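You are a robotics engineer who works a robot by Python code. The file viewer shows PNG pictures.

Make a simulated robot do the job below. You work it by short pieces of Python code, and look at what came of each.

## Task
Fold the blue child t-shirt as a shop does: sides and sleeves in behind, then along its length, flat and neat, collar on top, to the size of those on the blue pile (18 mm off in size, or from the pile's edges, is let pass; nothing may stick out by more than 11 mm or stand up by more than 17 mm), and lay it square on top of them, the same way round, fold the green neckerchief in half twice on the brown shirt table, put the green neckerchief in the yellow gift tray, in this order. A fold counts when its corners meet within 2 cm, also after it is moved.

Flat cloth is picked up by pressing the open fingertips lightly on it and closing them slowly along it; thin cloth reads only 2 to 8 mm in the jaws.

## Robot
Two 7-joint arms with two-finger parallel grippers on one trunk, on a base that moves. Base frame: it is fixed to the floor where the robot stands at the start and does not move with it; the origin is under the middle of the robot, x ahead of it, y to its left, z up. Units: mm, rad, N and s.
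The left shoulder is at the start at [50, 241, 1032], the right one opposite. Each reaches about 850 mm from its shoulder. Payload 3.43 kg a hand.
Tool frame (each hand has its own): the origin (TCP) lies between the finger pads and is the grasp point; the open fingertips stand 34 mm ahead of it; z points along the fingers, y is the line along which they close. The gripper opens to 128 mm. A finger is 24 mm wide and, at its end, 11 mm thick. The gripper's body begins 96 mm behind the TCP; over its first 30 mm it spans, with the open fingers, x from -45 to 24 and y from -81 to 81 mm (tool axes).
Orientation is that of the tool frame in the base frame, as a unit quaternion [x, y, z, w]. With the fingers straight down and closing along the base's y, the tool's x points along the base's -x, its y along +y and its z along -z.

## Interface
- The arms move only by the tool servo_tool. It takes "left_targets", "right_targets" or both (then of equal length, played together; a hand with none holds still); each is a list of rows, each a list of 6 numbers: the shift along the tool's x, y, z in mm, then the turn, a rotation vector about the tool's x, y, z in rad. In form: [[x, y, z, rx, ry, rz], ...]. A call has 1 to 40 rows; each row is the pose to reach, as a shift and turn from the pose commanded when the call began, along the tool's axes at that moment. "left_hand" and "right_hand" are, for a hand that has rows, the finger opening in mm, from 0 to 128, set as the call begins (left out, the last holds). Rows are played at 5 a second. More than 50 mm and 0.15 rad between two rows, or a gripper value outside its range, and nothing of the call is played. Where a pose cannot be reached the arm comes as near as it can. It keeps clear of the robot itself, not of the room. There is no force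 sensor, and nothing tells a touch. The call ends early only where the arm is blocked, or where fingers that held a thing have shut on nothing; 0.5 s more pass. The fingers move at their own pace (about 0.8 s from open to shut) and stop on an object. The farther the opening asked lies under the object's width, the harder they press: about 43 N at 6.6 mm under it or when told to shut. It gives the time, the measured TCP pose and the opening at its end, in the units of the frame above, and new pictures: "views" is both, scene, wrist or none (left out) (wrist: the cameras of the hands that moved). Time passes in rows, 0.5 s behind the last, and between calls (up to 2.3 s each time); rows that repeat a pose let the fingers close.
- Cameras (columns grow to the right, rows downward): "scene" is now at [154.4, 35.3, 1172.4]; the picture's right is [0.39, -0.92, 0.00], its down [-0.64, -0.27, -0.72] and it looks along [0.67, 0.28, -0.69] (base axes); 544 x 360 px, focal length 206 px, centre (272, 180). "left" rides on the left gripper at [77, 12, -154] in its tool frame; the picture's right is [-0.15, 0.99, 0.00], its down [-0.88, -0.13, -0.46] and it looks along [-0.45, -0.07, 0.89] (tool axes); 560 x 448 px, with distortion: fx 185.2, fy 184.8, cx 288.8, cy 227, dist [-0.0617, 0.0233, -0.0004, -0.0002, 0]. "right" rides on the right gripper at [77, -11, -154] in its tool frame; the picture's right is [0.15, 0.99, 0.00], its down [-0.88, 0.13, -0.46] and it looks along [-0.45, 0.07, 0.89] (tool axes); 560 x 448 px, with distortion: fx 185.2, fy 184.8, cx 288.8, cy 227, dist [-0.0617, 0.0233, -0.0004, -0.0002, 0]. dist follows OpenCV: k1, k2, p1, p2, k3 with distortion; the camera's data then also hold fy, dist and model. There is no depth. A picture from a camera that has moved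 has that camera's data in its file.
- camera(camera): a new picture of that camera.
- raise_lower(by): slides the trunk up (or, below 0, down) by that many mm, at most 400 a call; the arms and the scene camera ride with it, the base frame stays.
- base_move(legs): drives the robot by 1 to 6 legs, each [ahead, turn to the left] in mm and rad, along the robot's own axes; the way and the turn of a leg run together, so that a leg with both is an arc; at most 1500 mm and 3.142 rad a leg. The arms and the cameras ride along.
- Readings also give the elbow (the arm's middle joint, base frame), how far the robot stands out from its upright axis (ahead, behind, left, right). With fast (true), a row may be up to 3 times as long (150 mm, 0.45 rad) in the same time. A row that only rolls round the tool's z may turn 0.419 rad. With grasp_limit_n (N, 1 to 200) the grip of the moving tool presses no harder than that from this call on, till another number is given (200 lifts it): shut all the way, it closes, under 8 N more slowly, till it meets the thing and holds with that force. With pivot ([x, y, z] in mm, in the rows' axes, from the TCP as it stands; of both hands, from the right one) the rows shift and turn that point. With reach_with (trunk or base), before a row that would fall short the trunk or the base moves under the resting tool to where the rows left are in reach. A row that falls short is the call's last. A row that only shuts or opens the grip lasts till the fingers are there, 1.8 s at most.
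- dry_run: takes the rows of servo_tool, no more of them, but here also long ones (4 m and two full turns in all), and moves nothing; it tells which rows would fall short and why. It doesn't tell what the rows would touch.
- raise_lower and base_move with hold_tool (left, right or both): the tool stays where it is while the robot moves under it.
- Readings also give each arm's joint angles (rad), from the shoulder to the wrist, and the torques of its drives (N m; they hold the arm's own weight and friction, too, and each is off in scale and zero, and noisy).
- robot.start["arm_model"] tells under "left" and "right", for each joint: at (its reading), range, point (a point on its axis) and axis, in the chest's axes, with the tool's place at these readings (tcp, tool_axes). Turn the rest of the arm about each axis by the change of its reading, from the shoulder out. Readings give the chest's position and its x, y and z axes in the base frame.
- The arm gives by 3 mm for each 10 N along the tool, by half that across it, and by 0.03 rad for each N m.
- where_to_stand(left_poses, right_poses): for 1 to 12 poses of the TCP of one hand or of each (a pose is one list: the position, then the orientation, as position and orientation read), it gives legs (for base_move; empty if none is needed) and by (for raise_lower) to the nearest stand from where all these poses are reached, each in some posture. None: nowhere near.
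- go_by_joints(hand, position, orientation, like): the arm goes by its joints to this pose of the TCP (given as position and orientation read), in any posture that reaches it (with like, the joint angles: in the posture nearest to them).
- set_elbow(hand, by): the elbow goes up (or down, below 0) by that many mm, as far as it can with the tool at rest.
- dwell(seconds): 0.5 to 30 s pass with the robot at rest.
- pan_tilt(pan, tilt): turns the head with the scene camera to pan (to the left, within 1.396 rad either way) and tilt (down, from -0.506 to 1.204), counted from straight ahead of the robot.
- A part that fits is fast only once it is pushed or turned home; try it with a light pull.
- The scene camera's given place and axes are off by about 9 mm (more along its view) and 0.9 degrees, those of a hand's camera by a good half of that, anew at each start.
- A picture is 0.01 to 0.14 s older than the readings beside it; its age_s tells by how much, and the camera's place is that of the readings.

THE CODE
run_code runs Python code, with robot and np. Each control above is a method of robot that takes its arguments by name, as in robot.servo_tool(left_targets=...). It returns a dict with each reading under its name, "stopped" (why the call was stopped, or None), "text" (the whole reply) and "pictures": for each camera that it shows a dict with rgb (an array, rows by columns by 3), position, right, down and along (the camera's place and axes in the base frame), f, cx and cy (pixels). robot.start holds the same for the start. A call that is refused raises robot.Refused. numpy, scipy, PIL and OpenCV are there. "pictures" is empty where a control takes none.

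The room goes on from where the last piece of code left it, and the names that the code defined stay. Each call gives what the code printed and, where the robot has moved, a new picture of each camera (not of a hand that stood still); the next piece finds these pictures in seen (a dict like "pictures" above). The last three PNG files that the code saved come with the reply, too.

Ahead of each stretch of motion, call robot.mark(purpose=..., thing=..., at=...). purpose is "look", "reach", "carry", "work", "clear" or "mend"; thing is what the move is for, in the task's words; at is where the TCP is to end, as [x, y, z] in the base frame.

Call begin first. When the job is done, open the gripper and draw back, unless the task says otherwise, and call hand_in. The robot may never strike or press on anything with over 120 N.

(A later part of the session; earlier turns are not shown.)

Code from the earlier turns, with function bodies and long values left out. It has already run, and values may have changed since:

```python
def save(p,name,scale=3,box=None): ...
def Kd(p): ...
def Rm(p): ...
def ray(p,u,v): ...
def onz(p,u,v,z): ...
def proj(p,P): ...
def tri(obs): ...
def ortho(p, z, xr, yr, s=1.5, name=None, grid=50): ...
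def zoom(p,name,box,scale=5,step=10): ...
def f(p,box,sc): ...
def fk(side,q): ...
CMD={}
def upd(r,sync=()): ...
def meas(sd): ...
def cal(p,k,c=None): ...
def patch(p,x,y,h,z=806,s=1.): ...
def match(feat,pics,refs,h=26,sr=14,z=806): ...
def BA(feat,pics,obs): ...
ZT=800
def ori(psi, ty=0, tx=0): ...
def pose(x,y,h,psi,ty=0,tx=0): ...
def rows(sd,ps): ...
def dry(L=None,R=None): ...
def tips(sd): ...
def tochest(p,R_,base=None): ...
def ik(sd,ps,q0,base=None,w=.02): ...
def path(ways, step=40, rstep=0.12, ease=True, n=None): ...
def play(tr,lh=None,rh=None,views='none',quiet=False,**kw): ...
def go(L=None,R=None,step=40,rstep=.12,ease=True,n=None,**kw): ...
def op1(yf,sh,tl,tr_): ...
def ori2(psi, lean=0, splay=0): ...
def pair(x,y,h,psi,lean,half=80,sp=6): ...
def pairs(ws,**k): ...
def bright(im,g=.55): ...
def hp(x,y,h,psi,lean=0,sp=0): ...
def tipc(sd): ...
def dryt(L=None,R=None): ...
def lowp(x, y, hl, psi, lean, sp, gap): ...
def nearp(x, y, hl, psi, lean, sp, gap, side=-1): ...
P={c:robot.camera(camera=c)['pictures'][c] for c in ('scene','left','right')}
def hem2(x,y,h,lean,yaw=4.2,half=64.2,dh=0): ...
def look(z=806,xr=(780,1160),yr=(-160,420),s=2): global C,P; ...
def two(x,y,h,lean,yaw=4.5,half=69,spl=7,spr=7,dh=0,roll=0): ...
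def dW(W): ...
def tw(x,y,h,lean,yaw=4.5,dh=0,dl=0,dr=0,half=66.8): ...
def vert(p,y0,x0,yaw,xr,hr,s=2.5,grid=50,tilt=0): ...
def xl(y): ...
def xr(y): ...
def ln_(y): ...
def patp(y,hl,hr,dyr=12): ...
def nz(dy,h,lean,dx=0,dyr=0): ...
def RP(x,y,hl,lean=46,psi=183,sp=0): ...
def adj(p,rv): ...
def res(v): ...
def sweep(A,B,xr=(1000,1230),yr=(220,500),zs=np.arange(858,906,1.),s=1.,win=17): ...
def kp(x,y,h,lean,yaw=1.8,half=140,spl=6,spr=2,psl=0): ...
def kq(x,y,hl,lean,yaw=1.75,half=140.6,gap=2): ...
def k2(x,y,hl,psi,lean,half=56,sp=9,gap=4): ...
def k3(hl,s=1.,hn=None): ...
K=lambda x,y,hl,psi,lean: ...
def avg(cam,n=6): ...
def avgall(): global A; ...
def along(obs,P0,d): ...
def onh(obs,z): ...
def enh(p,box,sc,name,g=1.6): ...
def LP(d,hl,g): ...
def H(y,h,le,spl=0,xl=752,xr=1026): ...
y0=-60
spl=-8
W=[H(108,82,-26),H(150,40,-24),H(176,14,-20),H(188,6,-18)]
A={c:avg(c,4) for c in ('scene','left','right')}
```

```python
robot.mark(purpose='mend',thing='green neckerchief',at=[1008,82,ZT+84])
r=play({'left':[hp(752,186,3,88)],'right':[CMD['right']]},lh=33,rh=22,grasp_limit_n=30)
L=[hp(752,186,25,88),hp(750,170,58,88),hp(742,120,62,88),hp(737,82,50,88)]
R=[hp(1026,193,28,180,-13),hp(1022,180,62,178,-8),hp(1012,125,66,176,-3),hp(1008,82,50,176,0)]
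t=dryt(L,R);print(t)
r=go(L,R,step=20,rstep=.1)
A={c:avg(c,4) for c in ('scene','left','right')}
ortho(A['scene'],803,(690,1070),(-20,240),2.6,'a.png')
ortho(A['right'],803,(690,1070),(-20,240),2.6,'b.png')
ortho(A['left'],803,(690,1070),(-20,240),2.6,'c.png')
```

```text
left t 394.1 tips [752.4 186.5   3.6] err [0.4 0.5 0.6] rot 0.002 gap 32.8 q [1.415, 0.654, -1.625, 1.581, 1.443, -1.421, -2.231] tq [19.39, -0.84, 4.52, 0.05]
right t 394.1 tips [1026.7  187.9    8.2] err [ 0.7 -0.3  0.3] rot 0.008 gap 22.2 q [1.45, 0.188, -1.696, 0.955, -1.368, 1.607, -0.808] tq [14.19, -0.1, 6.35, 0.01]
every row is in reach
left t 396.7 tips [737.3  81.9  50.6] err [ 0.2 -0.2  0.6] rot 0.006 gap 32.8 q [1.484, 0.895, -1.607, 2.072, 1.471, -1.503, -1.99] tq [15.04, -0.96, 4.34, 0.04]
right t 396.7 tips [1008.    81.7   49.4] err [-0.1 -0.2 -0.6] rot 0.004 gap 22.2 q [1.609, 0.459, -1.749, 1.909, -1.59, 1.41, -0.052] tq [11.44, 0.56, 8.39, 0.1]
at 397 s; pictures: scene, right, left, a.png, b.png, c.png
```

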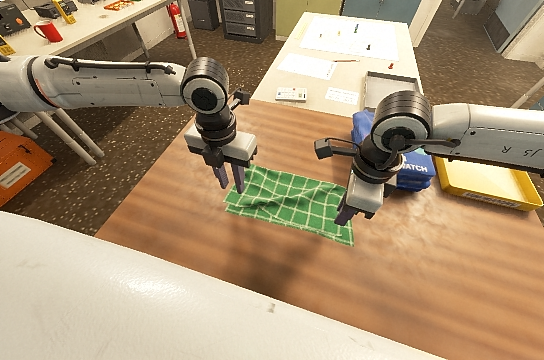

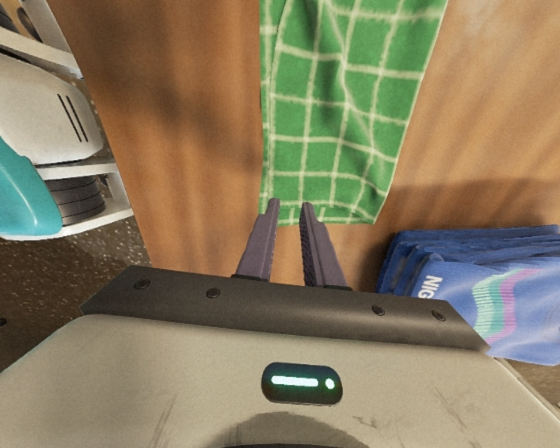

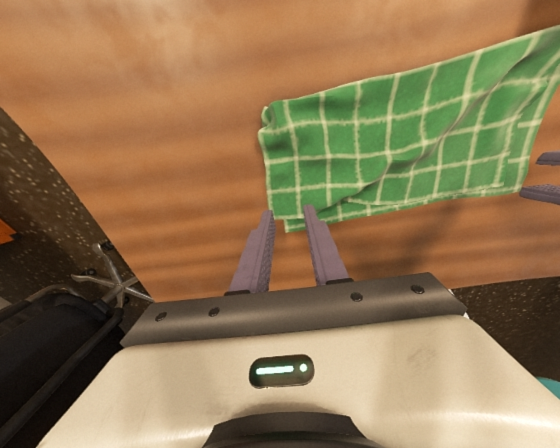

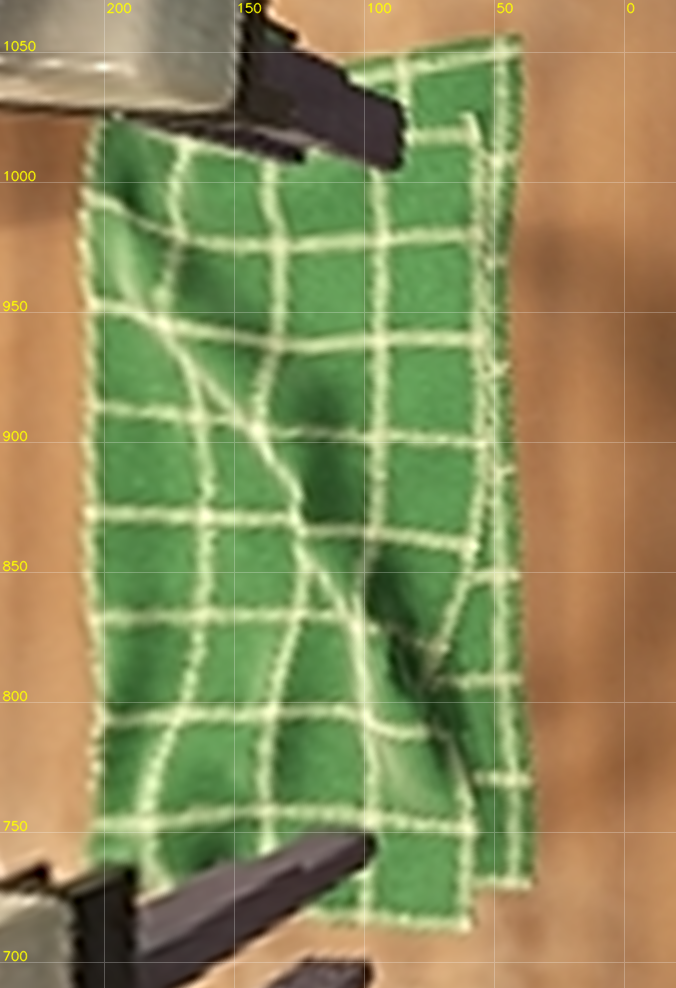

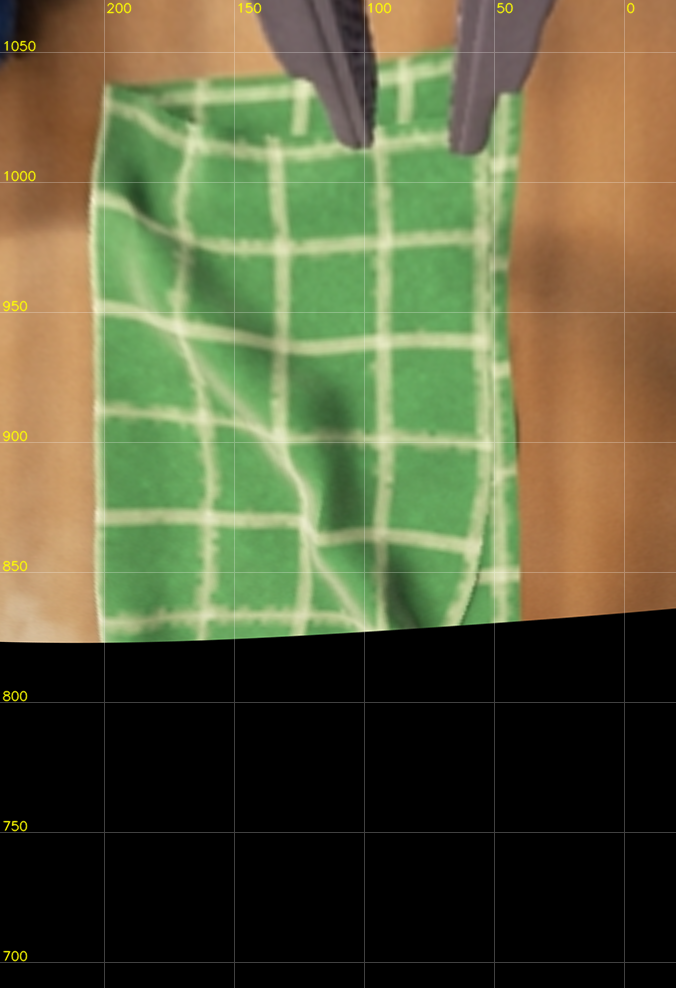

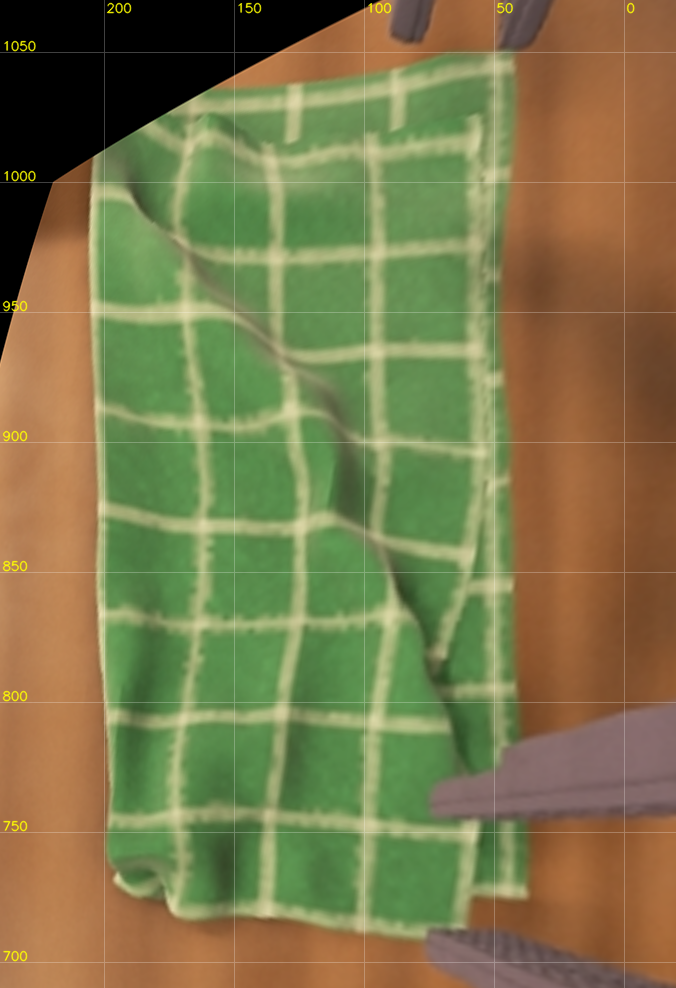

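```python
robot.mark(purpose='mend',thing='green neckerchief',at=[1040,71,ZT+35])
r=go([lowp(750,76,18,88,0,0,14),lowp(750,76,0.6,88,0,0,14)],[lowp(1011,82,18,180,0,0,22),lowp(1011,82,0.6,180,0,0,22)],step=14,lh=14)
r=go([lowp(767,57,0.6,89,0,0,14)],[lowp(1040,71,0.6,182,0,0,22)],step=6)
A={c:avg(c,3) for c in ('scene','left','right')}
ortho(A['scene'],803,(690,1070),(-20,240),2.6,'a.png')
ortho(A['right'],803,(690,1070),(-20,240),2.6,'b.png')
ortho(A['left'],803,(690,1070),(-20,240),2.6,'c.png')
```

```text
left t 398.2 tips [750.5  75.9   1.8] err [ 0.6 -0.1  1.2] rot 0.003 gap 14.0 q [1.407, 0.841, -1.686, 2.046, 1.363, -1.414, -1.943] tq [13.87, -0.12, 4.06, 0.69]
right t 398.2 tips [1011.1   81.9    1.4] err [0.  0.  0.8] rot 0.007 gap 22.2 q [1.524, 0.452, -1.81, 1.878, -1.691, 1.339, -0.122] tq [10.03, -0.13, 6.62, 0.18]
left t 400.0 tips [767.7  57.1   1.7] err [0.7 0.  1.1] rot 0.005 gap 14.0 q [1.396, 0.81, -1.688, 2.107, 1.337, -1.426, -1.834] tq [13.2, -0.93, 3.39, 0.41]
right t 400.0 tips [1039.    70.8    1.6] err [-0.9 -0.3  1. ] rot 0.008 gap 22.2 q [1.529, 0.553, -1.826, 1.974, -1.717, 1.328, -0.159] tq [9.95, 0.45, 6.0, 0.45]
at 400 s; pictures: scene, right, left, a.png, b.png, c.png
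```

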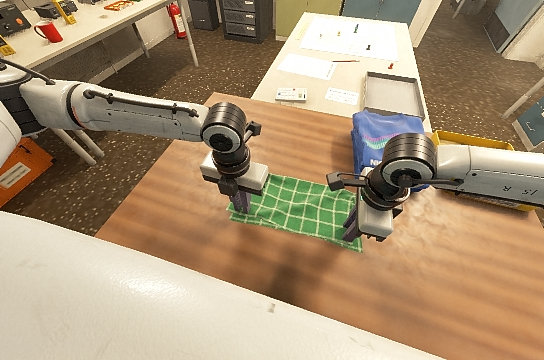

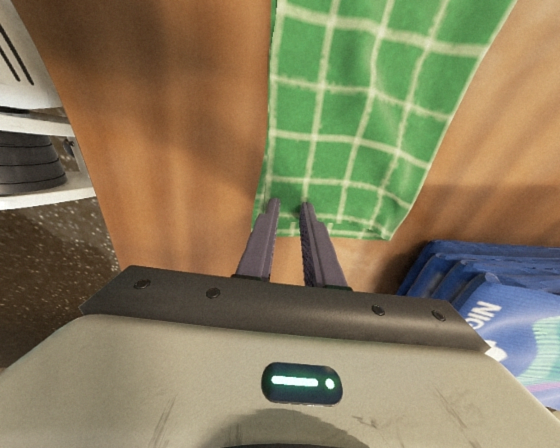

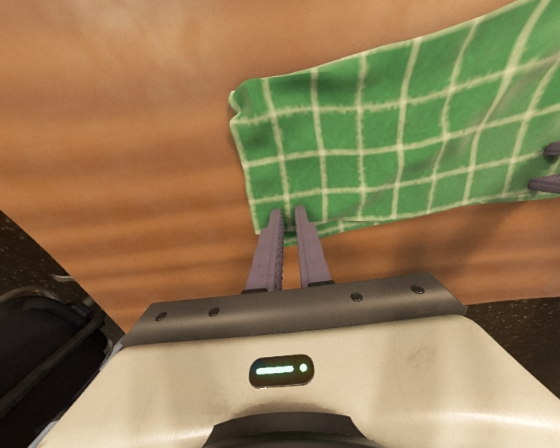

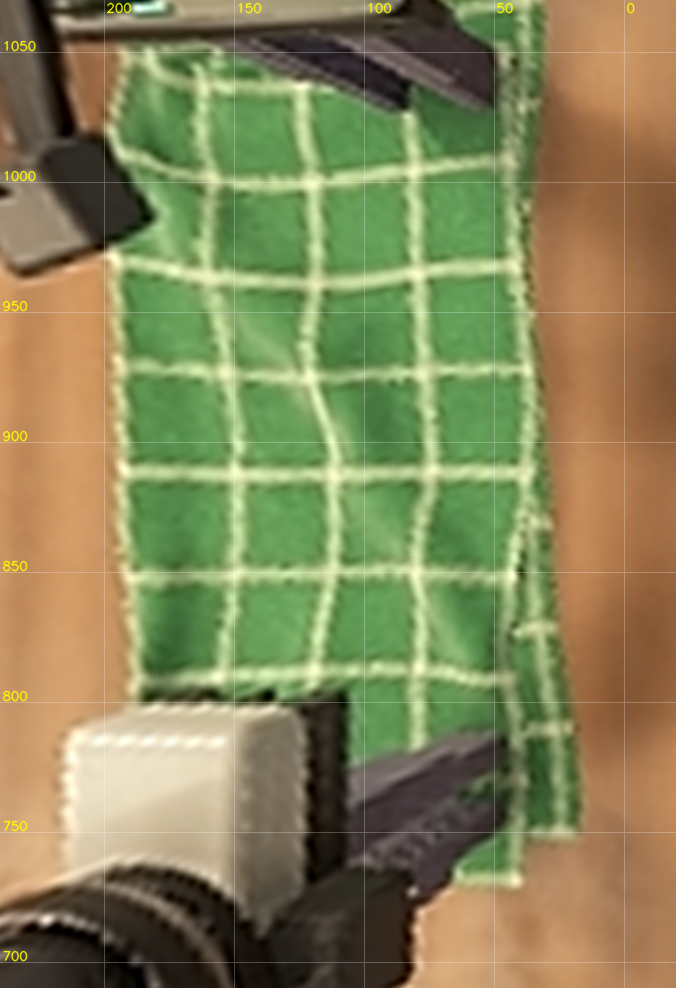

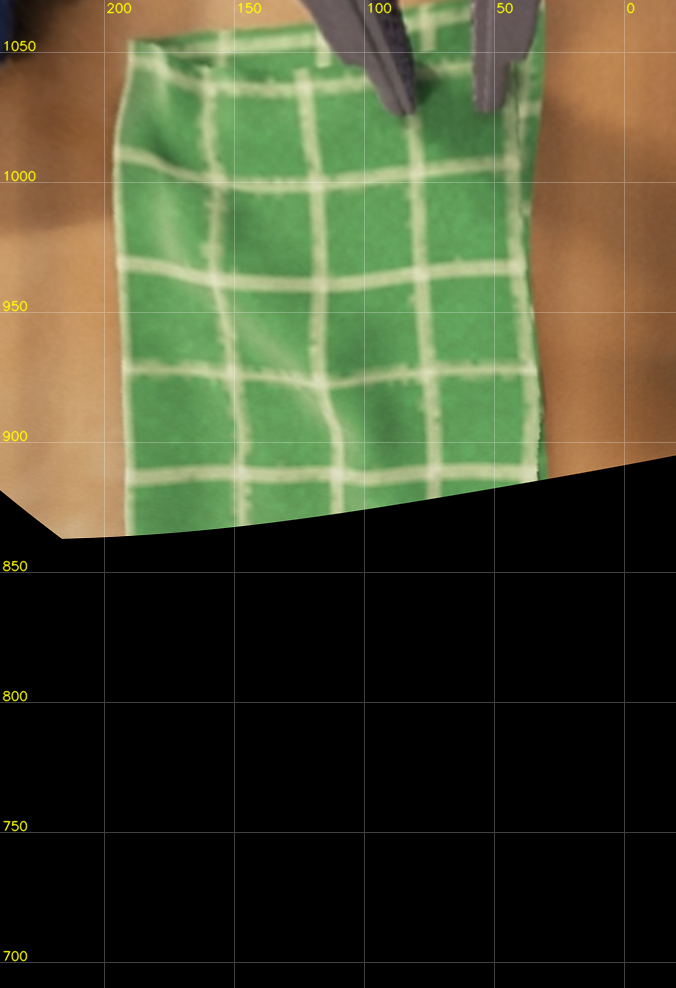

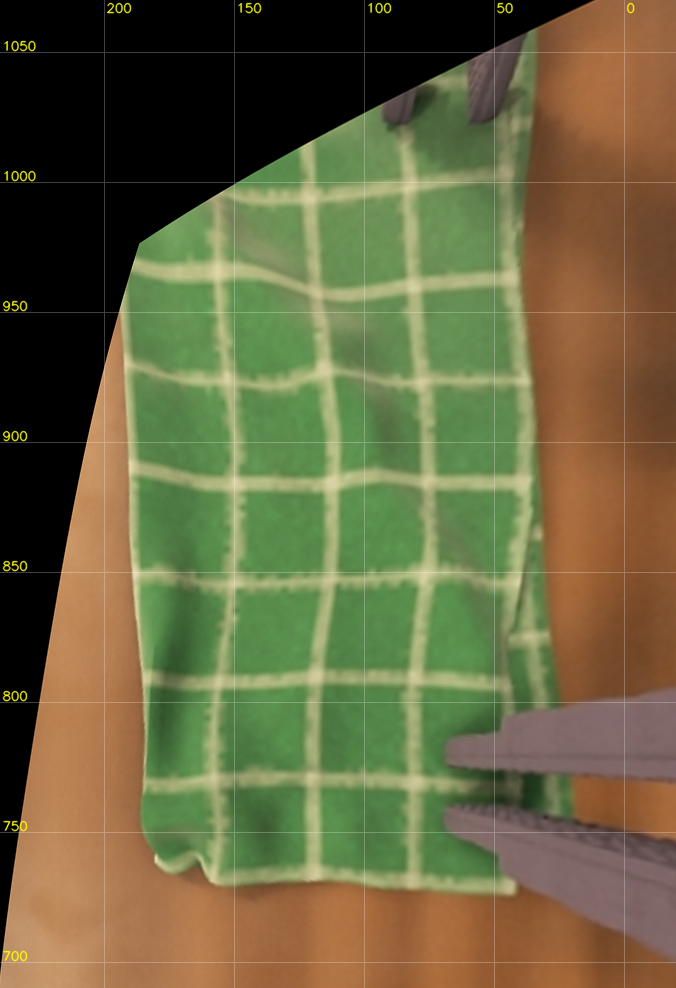

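```python
robot.mark(purpose='mend',thing='green neckerchief',at=[1062,70,ZT+35])
r=go([lowp(767,55,9,89,0,0,14),lowp(772,30,9,89,0,0,14),lowp(772,25,-1.4,89,0,0,14)],None,step=9)
r=go(None,[lowp(1062,69,0.8,182,0,0,22)],step=6)
A={c:avg(c,3) for c in ('scene','left','right')}
ortho(A['scene'],803,(710,1100),(-20,240),2.6,'a.png')
ortho(A['right'],803,(900,1130),(-20,240),3.5,'b.png')
ortho(A['left'],803,(710,1100),(-20,240),2.6,'c.png')
```

```text
left t 401.6 tips [772.9  26.1   1.4] err [0.9 0.9 2.8] rot 0.007 gap 14.0 q [1.375, 0.824, -1.696, 2.217, 1.295, -1.44, -1.735] tq [10.86, -0.66, 2.55, 0.9]
right t 403.1 tips [1061.2   68.8    1.5] err [-0.6 -0.3  0.7] rot 0.011 gap 22.2 q [1.555, 0.627, -1.854, 2.014, -1.712, 1.309, -0.19] tq [9.54, 0.97, 5.37, 0.67]
at 403 s; pictures: scene, right, left, a.png, b.png, c.png
```

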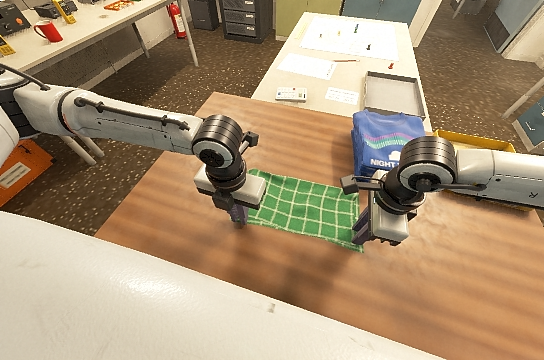

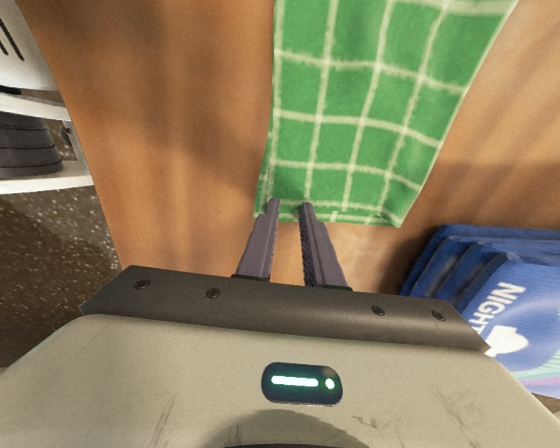

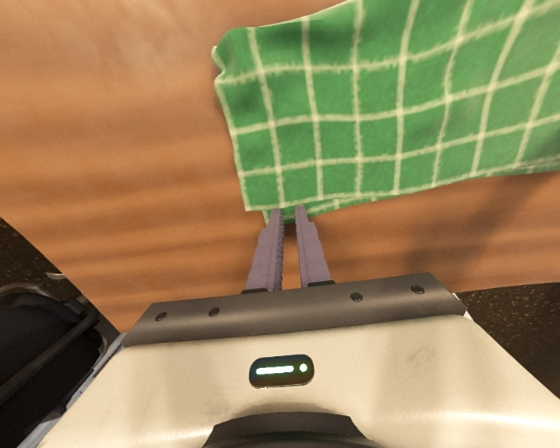

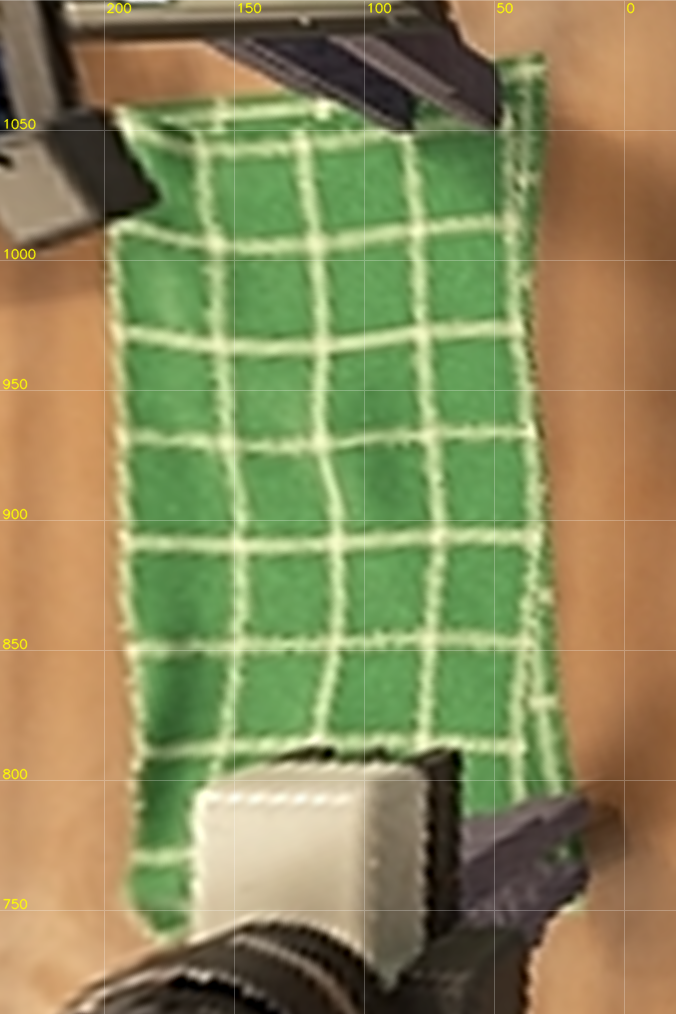

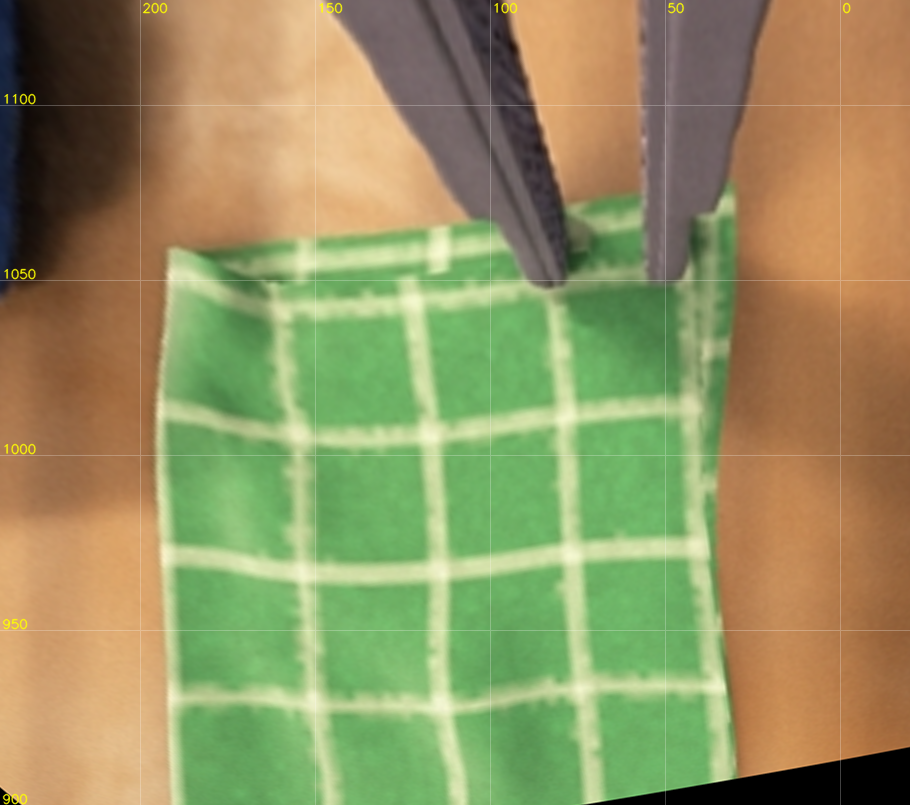

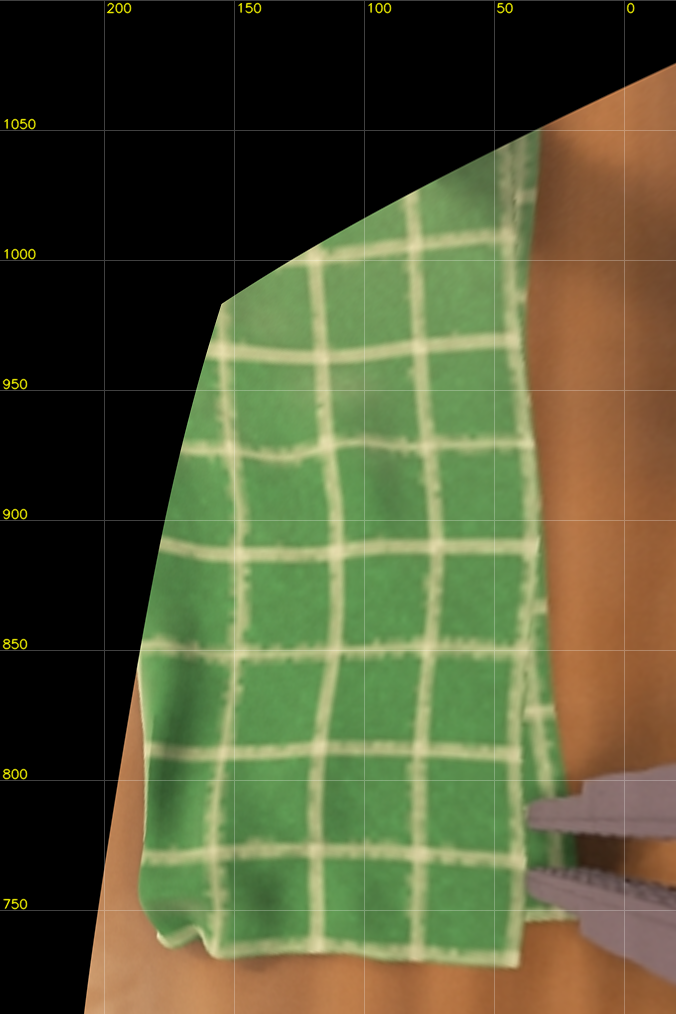

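```python
r=go(None,[lowp(1060,69,7,182,0,0,22),lowp(1040,68,7,182,0,0,22),lowp(1038,68,-1.3,182,0,0,22)],step=9)
r=go(None,[lowp(1060,66,-1.3,182,0,0,22)],step=5)
A={c:avg(c,3) for c in ('scene','left','right')}
ortho(A['scene'],803,(710,1100),(-20,240),2.6,'a.png')
ortho(A['right'],803,(900,1130),(-20,240),3.5,'b.png')
ortho(A['left'],803,(710,1100),(-20,240),2.6,'c.png')
```

```text
right t 404.6 tips [1038.3   68.1    1.5] err [0.2 0.  2.8] rot 0.007 gap 22.2 q [1.545, 0.545, -1.838, 1.979, -1.707, 1.325, -0.147] tq [9.04, 0.28, 5.88, 0.59]
right t 406.1 tips [1056.8   66.3    1.5] err [-2.9  0.1  2.8] rot 0.012 gap 22.2 q [1.546, 0.62, -1.845, 2.021, -1.721, 1.311, -0.178] tq [8.88, 1.58, 3.75, -0.28]
at 406 s; pictures: scene, right, a.png, b.png, c.png
```

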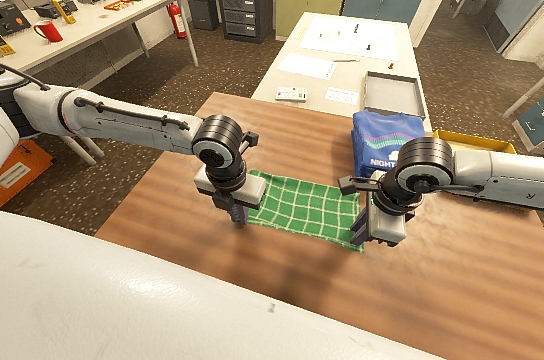

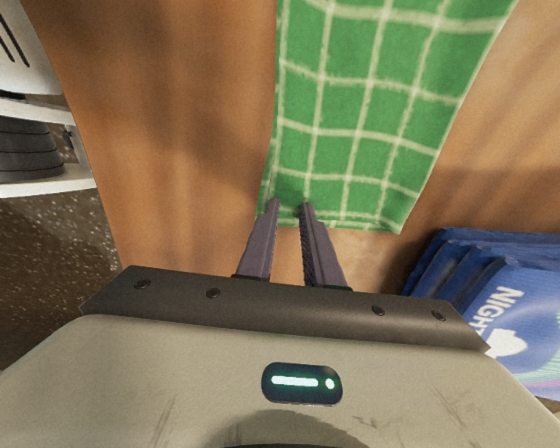

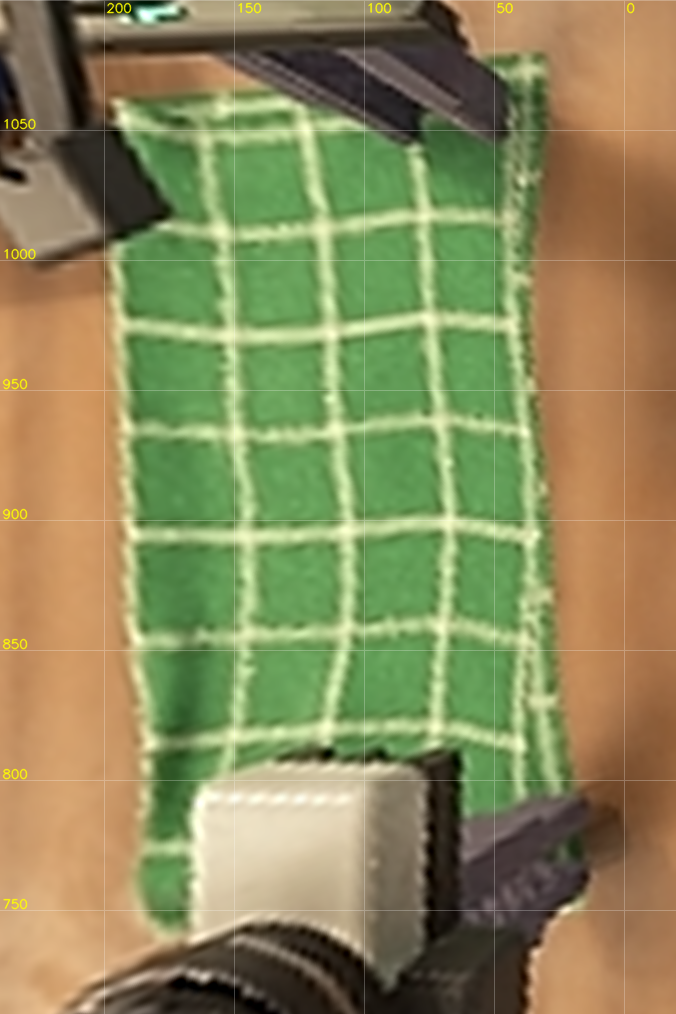

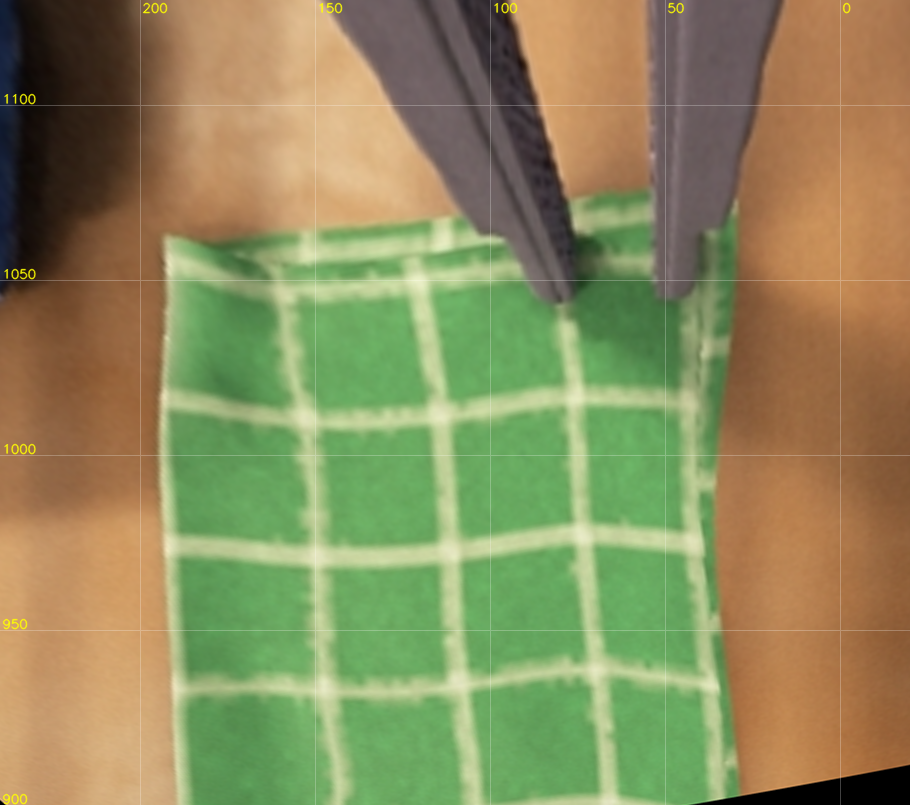

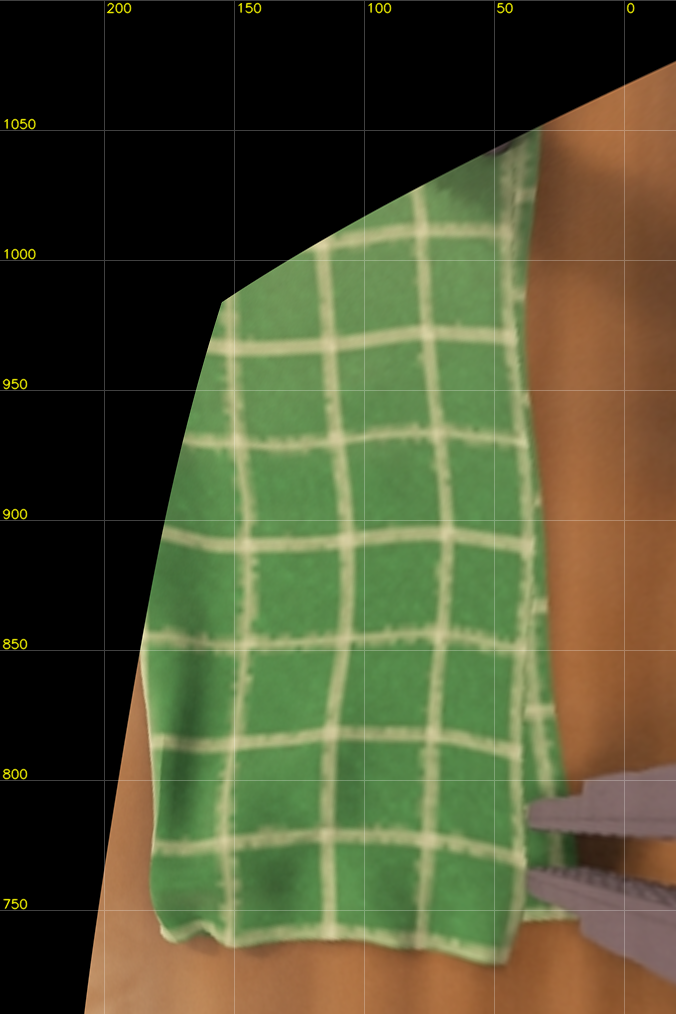

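```python
r=go([lowp(772,25,6,89,0,0,14),lowp(770,18,6,89,0,0,14),lowp(770,18,-1.4,89,0,0,14)],None,step=8)
r=go(None,[lowp(1074,65,-0.8,182,0,0,22)],step=5)
A={c:avg(c,3) for c in ('scene','left','right')}
ortho(A['scene'],803,(710,1100),(-20,240),2.6,'a.png')
ortho(A['right'],803,(900,1130),(-20,240),3.5,'b.png')
ortho(A['left'],803,(710,1100),(-20,240),2.6,'c.png')
```

```text
left t 407.0 tips [770.2  18.3   1. ] err [0.2 0.2 2.4] rot 0.003 gap 14.0 q [1.374, 0.84, -1.695, 2.244, 1.293, -1.445, -1.723] tq [11.49, -0.86, 2.87, 0.61]
right t 408.3 tips [1071.4   65.5    1.5] err [-2.3  0.3  2.3] rot 0.012 gap 22.2 q [1.55, 0.667, -1.85, 2.042, -1.724, 1.311, -0.202] tq [8.66, 1.13, 3.98, 0.34]
at 408 s; pictures: scene, right, left, a.png, b.png, c.png
```

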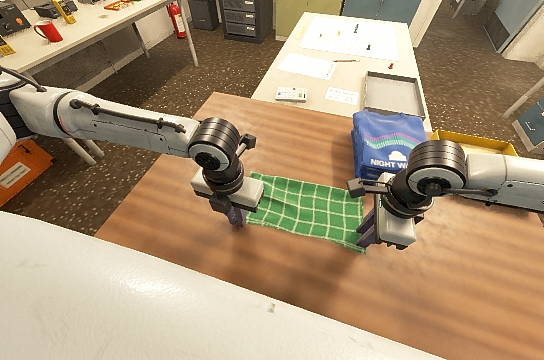

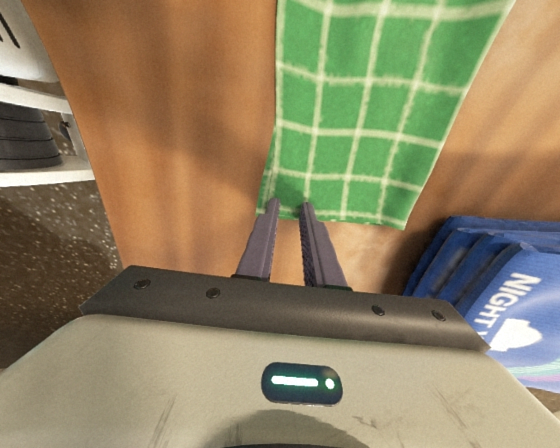

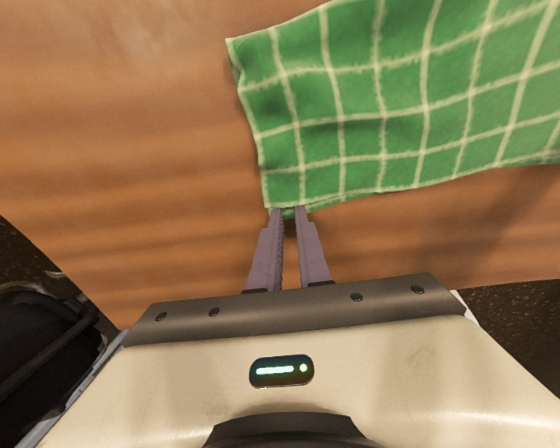

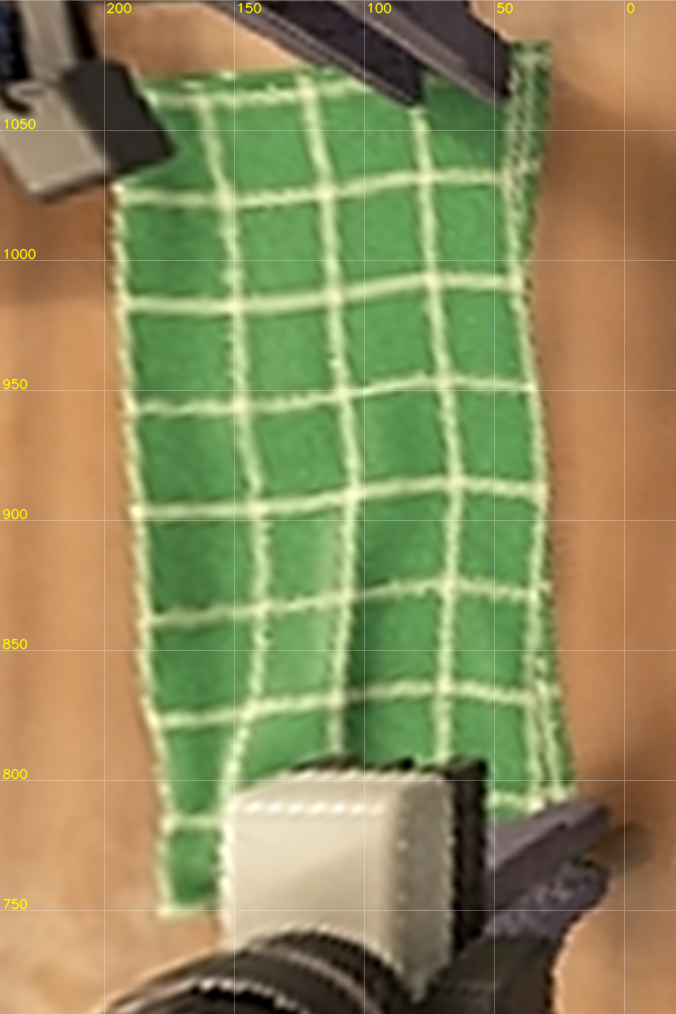

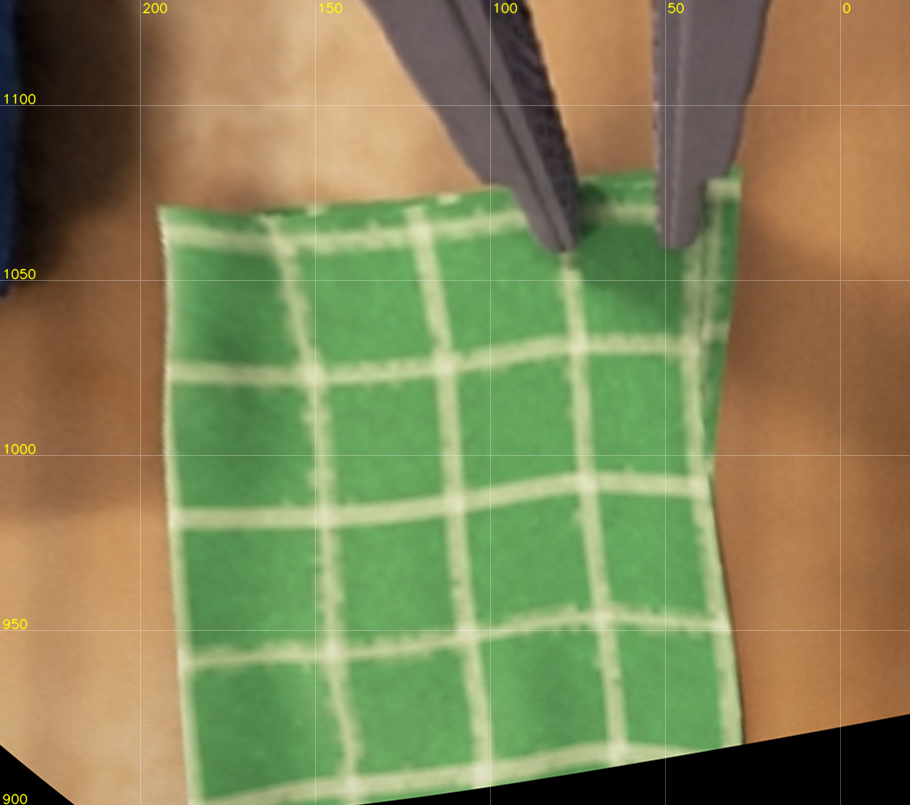

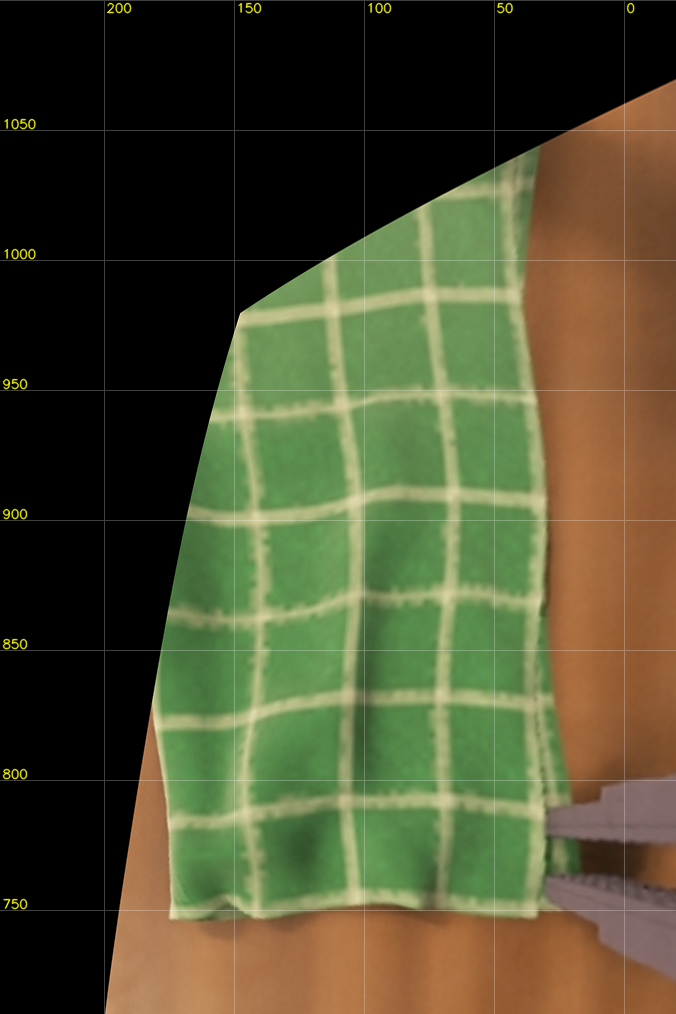

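```python
for xc in (808,815,825):
    L=[lowp(770,18,22,89,0,0,70),lowp(xc-10,40,24,89,0,12,70),lowp(xc,54,16,90,0,17,70),lowp(xc,54,-1,90,0,17,70),lowp(xc,39,-1,90,0,17,70)]
    R=[hp(1070,68,30,180),hp(980,150,55,130,0,-3),lowp(xc+20,162,30,94,0,-6,70),lowp(xc,161,-1,94,0,-6,70),lowp(xc,161,-1,94,0,-6,70)]
    print(xc,dryt(L,R)[:300])
```

```text
808 right hand would fall short: row 4, 5 (row 4: the arm would meet the robot's body; short by 22.0 mm and 0.0 rad; no clear posture reaches the last pose from here; it does with the base 100.0 mm ahead and 0.0 to the left and the trunk moved by -300.0; it does with the tool turned by [-0.017, 0.262, -
815 right hand would fall short: row 4, 5 (row 4: the arm would meet the robot's body; short by 11.0 mm and 0.0 rad; the last pose is in reach with the trunk moved by -50.0 mm; with reach_with the robot looks for a place from which the rows are in reach)
825 every row is in reach
at 408 s; pictures: scene
```

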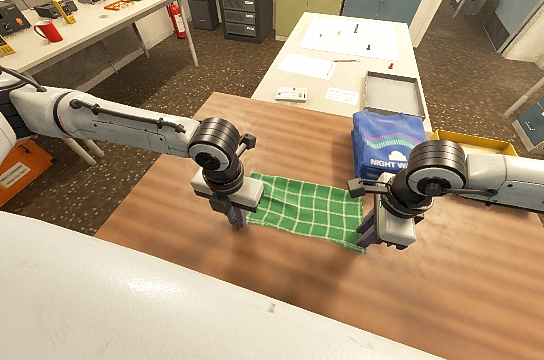

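```python
L=[lowp(770,17,20,89,0,0,40),lowp(776,30,26,89,0,8,40),lowp(784,50,22,90,0,17,40),lowp(785,53,14,90,0,17,40),lowp(785,53,-1.0,90,0,17,40)]
R=[hp(1071,66,26,180),hp(980,150,50,132,0,-3),lowp(850,163,30,96,0,-6,110),lowp(830,162,14,94.7,0,-6,110),lowp(830,162,-1.2,94.7,0,-6,110)]
t=dryt(L+[lowp(785,38,-1.0,90,0,17,40)],R+[R[-1]]);print(t)
if 'every row' in t:
    robot.mark(purpose='mend',thing='green neckerchief',at=[785,30,ZT+35])
    r=go([lowp(770,18,14,89,0,0,14)],[hp(1072,65,14,182)],step=14)
    r=go(L[1:],R[1:],step=26,rstep=.13,lh=40,rh=110)
    A={c:avg(c,3) for c in ('scene','left','right')}
    ortho(A['left'],803,(710,1100),(-20,240),2.6,'a.png')
    r=go([lowp(785,38,-1.0,90,0,17,40)],None,step=4)
    A={c:avg(c,3) for c in ('scene','left','right')}
    ortho(A['scene'],803,(710,1100),(-20,240),2.6,'b.png')
    ortho(A['left'],803,(710,1100),(-20,240),2.6,'c.png')
```

```text
every row is in reach
left t 409.4 tips [770.8  18.1  15.2] err [0.8 0.  1.2] rot 0.003 gap 14.0 q [1.4, 0.843, -1.672, 2.26, 1.335, -1.47, -1.721] tq [13.74, -0.32, 3.62, 0.56]
right t 409.4 tips [1072.1   64.4   13.9] err [ 0.1 -0.7 -0.1] rot 0.008 gap 22.2 q [1.573, 0.668, -1.834, 2.056, -1.696, 1.339, -0.197] tq [10.32, -0.15, 7.64, 0.28]
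left t 412.7 tips [785.6  52.6   5. ] err [ 0.8 -0.5  2.5] rot 0.006 gap 39.8 q [1.34, 0.796, -1.749, 2.361, 0.909, -1.468, -1.501] tq [11.17, -0.86, 2.73, 0.71]
right t 412.7 tips [830.  162.4   2.2] err [0.1 0.3 2.1] rot 0.007 gap 109.6 q [1.449, -0.271, -1.738, 0.792, -1.475, 1.449, 0.977] tq [10.15, -0.49, 3.75, 0.13]
left t 414.1 tips [786.1  40.7   5.2] err [1.1 2.3 2.6] rot 0.01 gap 39.8 q [1.328, 0.799, -1.759, 2.407, 0.88, -1.489, -1.463] tq [9.2, -0.05, 2.11, 1.66]
at 414 s; pictures: scene, right, left, a.png, b.png, c.png
```

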